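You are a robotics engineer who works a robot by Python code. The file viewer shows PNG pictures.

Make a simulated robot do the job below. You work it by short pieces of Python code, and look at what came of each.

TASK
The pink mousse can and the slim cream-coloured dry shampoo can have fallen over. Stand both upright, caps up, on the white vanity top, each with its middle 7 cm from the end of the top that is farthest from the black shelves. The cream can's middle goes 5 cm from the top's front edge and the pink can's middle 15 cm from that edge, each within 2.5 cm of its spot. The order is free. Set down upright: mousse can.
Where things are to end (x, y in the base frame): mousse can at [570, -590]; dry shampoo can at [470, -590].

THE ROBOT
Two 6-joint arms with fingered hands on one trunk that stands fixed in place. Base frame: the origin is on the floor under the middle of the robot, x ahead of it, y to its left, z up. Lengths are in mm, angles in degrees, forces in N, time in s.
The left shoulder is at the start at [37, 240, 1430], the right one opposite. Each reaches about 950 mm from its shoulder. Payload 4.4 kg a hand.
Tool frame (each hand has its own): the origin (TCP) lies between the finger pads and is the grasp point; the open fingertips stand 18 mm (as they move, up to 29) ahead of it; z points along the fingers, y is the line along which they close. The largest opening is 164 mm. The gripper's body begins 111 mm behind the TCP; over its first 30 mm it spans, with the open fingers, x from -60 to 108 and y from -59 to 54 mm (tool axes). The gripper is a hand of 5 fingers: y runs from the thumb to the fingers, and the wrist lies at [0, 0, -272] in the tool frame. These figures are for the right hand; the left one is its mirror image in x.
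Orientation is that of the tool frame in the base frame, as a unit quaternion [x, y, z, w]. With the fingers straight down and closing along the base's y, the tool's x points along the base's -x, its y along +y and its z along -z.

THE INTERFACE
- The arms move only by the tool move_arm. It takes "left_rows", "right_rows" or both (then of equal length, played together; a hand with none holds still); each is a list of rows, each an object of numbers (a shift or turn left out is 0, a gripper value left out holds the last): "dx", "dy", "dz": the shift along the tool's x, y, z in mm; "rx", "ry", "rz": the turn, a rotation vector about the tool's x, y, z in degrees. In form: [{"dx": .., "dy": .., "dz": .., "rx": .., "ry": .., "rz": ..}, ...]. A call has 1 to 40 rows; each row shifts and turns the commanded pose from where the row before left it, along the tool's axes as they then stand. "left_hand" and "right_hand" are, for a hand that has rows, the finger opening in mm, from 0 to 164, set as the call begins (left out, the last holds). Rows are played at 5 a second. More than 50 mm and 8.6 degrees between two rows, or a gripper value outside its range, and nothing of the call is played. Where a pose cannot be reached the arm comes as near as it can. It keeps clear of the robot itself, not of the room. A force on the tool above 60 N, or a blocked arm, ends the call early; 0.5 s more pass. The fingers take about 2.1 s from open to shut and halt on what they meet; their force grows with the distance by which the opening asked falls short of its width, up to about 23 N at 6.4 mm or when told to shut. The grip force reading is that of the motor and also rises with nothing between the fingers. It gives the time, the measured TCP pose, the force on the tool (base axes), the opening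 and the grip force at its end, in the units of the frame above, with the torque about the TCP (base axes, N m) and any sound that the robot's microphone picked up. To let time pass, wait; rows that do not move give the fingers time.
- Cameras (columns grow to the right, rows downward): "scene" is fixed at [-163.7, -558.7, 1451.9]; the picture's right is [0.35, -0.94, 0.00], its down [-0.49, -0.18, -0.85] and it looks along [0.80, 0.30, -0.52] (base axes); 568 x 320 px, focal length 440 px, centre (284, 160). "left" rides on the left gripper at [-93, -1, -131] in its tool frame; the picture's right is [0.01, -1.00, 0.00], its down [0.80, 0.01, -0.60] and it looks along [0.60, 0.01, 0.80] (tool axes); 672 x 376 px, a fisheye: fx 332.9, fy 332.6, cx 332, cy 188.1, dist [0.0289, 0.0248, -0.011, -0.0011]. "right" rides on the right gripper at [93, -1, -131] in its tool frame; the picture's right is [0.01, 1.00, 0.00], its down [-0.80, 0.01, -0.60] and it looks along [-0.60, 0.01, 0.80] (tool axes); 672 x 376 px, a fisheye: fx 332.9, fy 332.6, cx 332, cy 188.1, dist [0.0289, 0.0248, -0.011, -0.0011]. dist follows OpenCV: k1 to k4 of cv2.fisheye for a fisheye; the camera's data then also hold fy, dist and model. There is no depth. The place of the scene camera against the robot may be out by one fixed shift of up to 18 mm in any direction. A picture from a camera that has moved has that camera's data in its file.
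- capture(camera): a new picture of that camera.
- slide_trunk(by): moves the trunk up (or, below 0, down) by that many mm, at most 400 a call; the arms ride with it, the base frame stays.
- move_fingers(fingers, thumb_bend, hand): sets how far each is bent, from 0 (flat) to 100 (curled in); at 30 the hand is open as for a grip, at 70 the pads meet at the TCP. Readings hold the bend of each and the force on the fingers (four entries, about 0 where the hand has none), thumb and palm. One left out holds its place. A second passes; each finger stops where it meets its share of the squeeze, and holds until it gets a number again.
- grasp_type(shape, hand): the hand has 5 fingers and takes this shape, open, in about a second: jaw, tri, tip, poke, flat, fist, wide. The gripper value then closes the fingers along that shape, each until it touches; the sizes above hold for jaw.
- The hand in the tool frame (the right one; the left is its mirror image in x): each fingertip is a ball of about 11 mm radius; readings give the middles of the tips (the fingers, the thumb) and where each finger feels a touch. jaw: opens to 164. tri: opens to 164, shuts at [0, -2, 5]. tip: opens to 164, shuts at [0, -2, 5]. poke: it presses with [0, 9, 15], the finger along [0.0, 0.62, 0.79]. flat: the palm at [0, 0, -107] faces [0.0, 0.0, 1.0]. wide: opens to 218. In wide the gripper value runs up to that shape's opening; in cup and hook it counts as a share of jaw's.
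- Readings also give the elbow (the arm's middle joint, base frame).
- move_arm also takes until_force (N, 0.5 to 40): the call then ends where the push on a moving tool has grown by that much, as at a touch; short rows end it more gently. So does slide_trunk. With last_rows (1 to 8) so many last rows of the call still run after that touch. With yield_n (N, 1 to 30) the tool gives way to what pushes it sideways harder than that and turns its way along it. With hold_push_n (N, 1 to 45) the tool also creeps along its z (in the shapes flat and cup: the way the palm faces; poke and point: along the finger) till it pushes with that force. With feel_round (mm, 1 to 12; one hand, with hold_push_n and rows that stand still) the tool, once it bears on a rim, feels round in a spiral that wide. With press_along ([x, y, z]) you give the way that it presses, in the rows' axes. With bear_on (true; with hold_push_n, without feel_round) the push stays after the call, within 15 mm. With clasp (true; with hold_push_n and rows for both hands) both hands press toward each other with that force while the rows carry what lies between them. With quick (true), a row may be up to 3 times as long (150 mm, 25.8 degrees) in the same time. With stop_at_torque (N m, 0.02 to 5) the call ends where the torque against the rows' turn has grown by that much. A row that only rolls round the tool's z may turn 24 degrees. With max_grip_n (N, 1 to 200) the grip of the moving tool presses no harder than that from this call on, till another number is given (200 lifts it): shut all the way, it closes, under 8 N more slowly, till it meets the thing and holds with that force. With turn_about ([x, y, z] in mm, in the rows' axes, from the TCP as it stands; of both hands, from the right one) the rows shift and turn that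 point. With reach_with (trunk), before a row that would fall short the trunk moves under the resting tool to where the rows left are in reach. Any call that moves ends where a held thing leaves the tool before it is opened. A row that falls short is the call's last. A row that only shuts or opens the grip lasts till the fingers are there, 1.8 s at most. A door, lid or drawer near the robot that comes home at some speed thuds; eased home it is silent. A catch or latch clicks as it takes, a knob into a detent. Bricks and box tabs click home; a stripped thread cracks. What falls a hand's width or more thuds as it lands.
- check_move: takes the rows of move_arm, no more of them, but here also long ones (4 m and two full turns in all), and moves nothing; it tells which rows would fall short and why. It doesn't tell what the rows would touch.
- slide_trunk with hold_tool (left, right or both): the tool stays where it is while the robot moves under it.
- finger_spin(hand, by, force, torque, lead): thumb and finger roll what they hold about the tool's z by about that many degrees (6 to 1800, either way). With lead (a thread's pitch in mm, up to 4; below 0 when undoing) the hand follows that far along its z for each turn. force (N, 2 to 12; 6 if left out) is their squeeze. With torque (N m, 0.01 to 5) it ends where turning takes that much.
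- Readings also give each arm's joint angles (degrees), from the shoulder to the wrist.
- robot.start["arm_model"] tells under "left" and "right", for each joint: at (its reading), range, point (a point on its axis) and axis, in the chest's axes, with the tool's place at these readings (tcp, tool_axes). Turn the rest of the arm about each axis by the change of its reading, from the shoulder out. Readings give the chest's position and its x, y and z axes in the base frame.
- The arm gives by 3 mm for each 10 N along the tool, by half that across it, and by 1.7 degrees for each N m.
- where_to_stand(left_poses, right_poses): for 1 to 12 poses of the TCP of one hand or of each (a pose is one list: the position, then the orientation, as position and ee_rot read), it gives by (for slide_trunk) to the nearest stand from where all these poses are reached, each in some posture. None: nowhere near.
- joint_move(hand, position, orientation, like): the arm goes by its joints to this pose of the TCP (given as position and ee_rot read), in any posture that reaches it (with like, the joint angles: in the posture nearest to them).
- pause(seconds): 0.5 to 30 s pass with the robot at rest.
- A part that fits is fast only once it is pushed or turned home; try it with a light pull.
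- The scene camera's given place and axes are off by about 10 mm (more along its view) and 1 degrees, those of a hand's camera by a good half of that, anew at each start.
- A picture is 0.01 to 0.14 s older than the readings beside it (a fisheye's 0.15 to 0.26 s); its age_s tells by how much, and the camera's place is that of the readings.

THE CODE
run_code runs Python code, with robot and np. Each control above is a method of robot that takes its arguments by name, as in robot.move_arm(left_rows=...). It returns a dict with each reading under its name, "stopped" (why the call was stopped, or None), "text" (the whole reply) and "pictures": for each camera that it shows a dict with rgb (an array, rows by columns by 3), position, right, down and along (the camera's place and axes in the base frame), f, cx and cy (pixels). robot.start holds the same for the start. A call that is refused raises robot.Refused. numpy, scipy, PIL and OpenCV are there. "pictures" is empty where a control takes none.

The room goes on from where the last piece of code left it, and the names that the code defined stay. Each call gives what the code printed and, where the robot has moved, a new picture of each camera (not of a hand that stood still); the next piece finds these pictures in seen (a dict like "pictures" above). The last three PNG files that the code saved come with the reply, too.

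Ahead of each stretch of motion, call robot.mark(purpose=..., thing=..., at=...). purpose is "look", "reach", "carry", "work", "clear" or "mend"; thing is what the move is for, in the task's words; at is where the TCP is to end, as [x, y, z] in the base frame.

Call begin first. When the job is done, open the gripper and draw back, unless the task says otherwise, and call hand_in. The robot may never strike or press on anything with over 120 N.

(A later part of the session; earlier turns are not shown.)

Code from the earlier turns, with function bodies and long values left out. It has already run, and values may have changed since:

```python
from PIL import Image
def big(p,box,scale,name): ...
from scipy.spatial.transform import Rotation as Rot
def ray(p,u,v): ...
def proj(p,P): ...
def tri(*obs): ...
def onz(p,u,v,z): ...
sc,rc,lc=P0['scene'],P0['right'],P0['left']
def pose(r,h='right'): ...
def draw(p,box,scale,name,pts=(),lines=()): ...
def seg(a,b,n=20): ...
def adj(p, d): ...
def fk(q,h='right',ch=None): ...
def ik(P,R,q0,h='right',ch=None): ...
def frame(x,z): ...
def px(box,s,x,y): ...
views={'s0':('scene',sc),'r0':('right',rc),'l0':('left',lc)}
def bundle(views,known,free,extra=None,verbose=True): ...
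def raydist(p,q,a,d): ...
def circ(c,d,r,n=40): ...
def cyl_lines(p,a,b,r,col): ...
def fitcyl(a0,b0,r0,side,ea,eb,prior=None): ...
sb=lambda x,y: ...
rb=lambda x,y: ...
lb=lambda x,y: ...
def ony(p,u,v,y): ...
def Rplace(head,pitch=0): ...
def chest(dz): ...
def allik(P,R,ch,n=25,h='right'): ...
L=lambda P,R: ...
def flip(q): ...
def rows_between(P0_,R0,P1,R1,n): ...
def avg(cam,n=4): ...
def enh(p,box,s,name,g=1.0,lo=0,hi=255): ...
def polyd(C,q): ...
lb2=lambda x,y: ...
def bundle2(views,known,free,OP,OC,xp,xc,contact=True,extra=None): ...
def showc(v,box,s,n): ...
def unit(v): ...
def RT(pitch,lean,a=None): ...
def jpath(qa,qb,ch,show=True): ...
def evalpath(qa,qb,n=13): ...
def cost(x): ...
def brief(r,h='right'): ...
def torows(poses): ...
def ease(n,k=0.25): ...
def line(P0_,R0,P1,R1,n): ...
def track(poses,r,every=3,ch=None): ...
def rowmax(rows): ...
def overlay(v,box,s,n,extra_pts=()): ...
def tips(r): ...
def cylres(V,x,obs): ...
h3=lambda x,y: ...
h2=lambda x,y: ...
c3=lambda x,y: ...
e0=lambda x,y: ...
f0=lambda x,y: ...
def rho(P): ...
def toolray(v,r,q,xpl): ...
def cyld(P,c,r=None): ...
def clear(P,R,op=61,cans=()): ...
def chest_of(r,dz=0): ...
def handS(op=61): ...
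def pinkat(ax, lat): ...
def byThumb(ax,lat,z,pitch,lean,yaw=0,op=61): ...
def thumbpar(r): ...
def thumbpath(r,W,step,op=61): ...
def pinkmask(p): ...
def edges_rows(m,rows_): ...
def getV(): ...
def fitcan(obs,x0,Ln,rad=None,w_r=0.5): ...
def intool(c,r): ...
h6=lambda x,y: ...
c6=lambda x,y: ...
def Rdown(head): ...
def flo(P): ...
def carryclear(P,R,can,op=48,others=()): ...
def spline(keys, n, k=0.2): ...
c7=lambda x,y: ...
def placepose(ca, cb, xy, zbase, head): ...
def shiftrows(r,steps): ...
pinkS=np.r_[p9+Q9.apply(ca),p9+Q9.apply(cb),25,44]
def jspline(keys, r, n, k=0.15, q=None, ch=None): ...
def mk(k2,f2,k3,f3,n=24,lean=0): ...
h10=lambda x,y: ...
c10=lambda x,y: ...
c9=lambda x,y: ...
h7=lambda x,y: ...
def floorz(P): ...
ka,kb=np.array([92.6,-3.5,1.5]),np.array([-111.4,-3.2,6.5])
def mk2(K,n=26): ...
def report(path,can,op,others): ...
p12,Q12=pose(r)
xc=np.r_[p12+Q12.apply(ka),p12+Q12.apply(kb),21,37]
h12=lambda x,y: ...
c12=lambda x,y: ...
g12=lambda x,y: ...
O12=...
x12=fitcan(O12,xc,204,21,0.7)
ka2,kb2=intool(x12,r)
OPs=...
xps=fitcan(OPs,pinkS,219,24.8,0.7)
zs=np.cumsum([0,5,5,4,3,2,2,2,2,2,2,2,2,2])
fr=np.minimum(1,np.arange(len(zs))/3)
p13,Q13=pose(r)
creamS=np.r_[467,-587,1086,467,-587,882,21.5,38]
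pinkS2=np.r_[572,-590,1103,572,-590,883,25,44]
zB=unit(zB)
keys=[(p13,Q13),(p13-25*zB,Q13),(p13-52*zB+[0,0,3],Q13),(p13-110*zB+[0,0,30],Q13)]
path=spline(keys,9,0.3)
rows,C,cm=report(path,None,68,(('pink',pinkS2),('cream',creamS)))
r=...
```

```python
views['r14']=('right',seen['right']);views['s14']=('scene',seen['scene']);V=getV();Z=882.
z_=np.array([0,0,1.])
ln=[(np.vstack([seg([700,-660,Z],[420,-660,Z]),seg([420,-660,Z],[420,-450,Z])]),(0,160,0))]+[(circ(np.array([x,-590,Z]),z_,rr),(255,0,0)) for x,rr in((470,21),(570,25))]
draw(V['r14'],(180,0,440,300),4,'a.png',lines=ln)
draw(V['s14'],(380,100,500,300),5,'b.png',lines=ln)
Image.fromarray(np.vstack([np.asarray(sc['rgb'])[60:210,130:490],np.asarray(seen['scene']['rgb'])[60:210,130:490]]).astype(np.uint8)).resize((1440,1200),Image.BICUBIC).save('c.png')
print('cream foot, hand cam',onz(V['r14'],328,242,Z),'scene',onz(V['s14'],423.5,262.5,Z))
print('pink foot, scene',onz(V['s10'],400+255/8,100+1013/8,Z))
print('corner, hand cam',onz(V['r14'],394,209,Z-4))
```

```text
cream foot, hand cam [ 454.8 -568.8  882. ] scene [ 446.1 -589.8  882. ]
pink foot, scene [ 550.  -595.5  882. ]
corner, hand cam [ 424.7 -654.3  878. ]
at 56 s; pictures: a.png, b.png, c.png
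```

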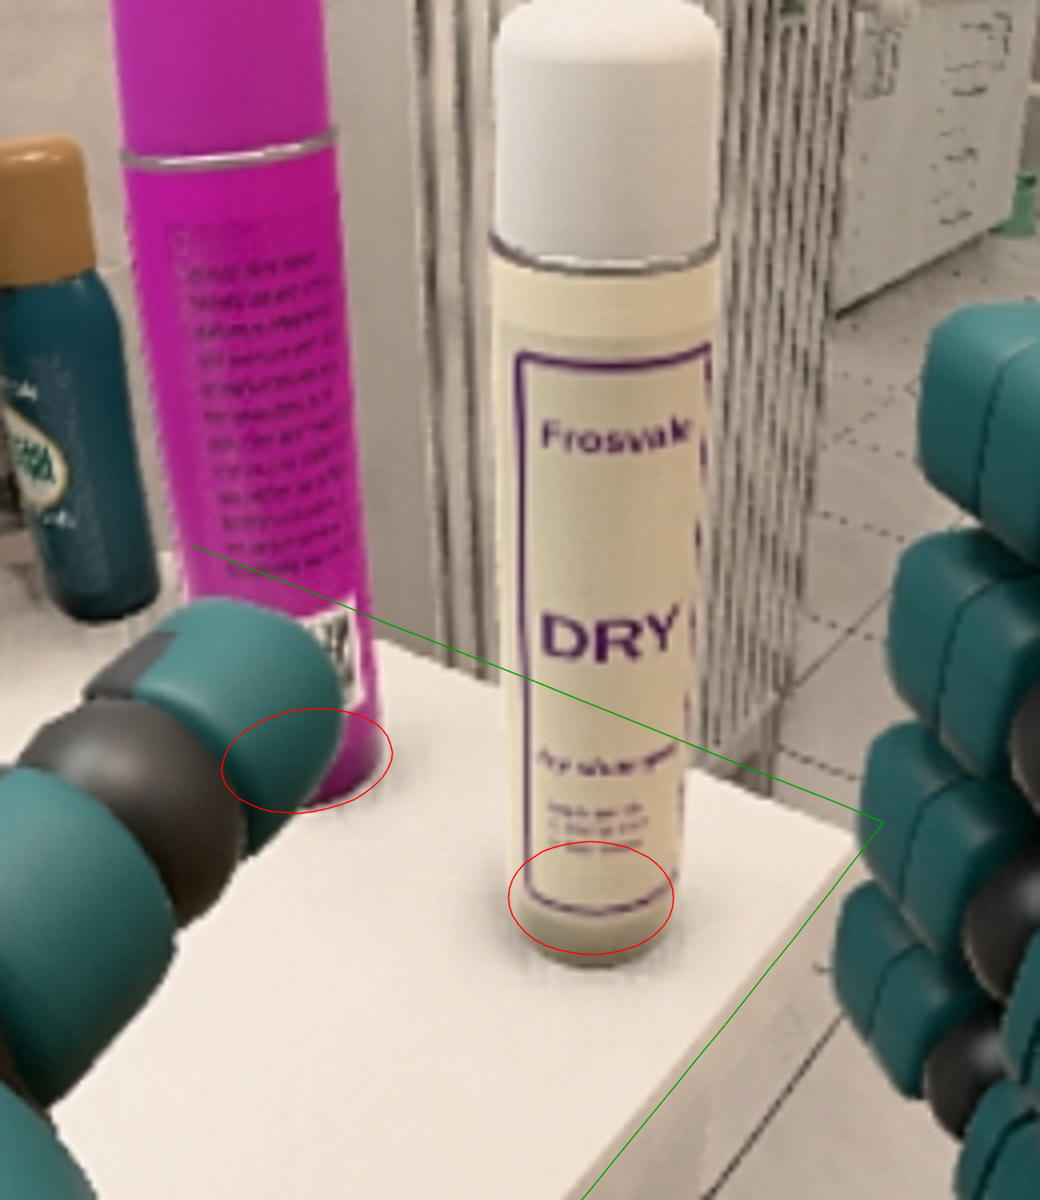

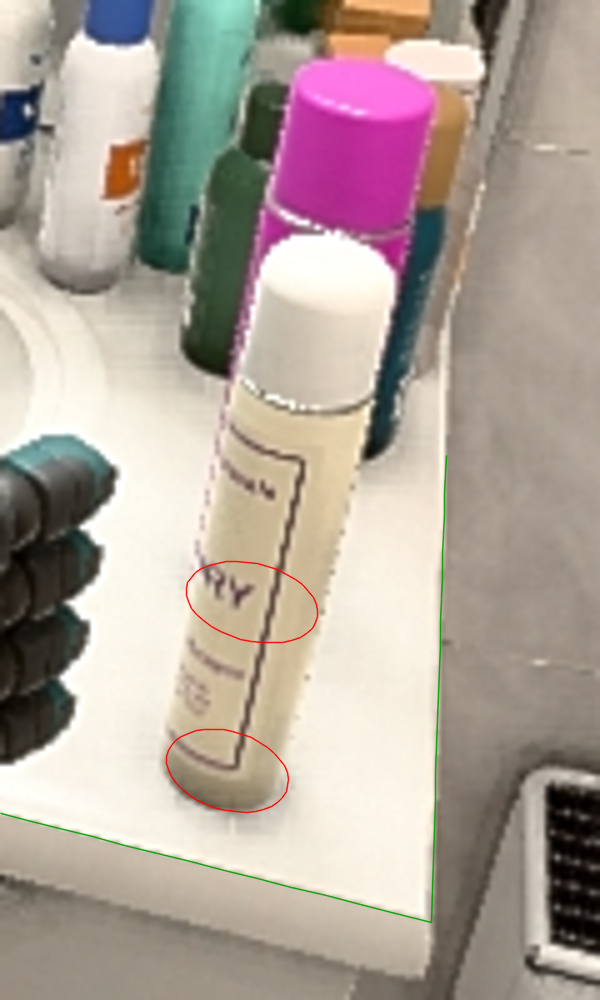

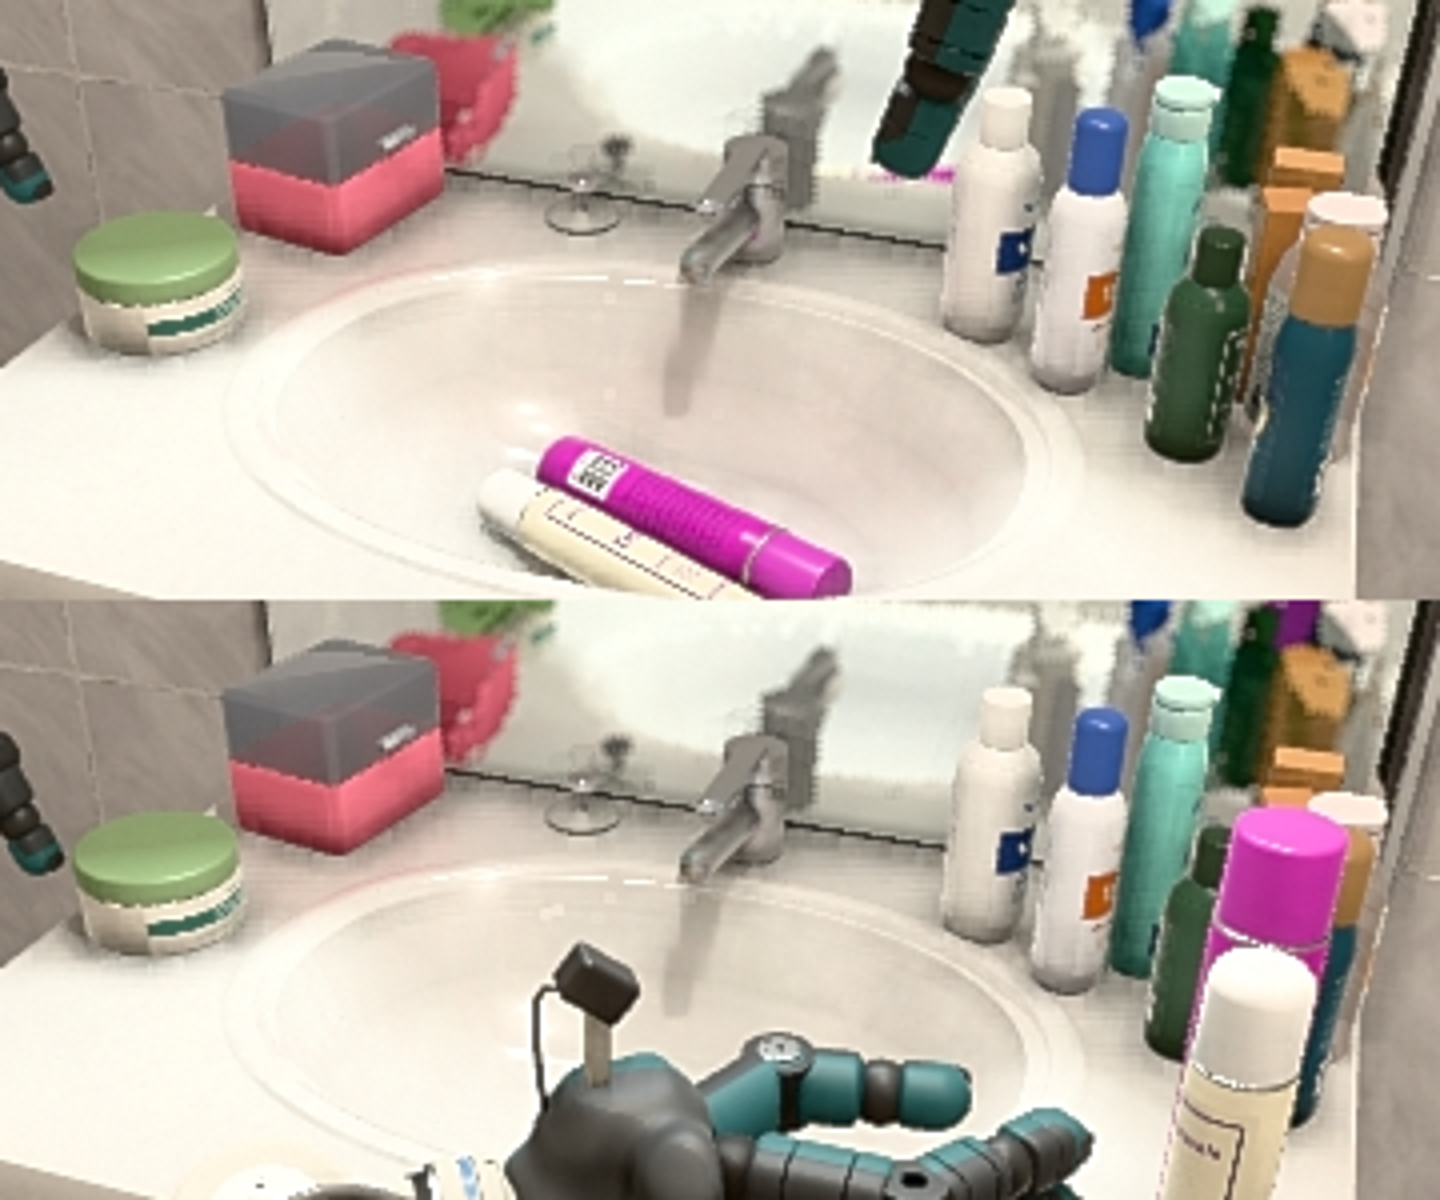

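Request:
hand_in()

```text
Handed in.
```

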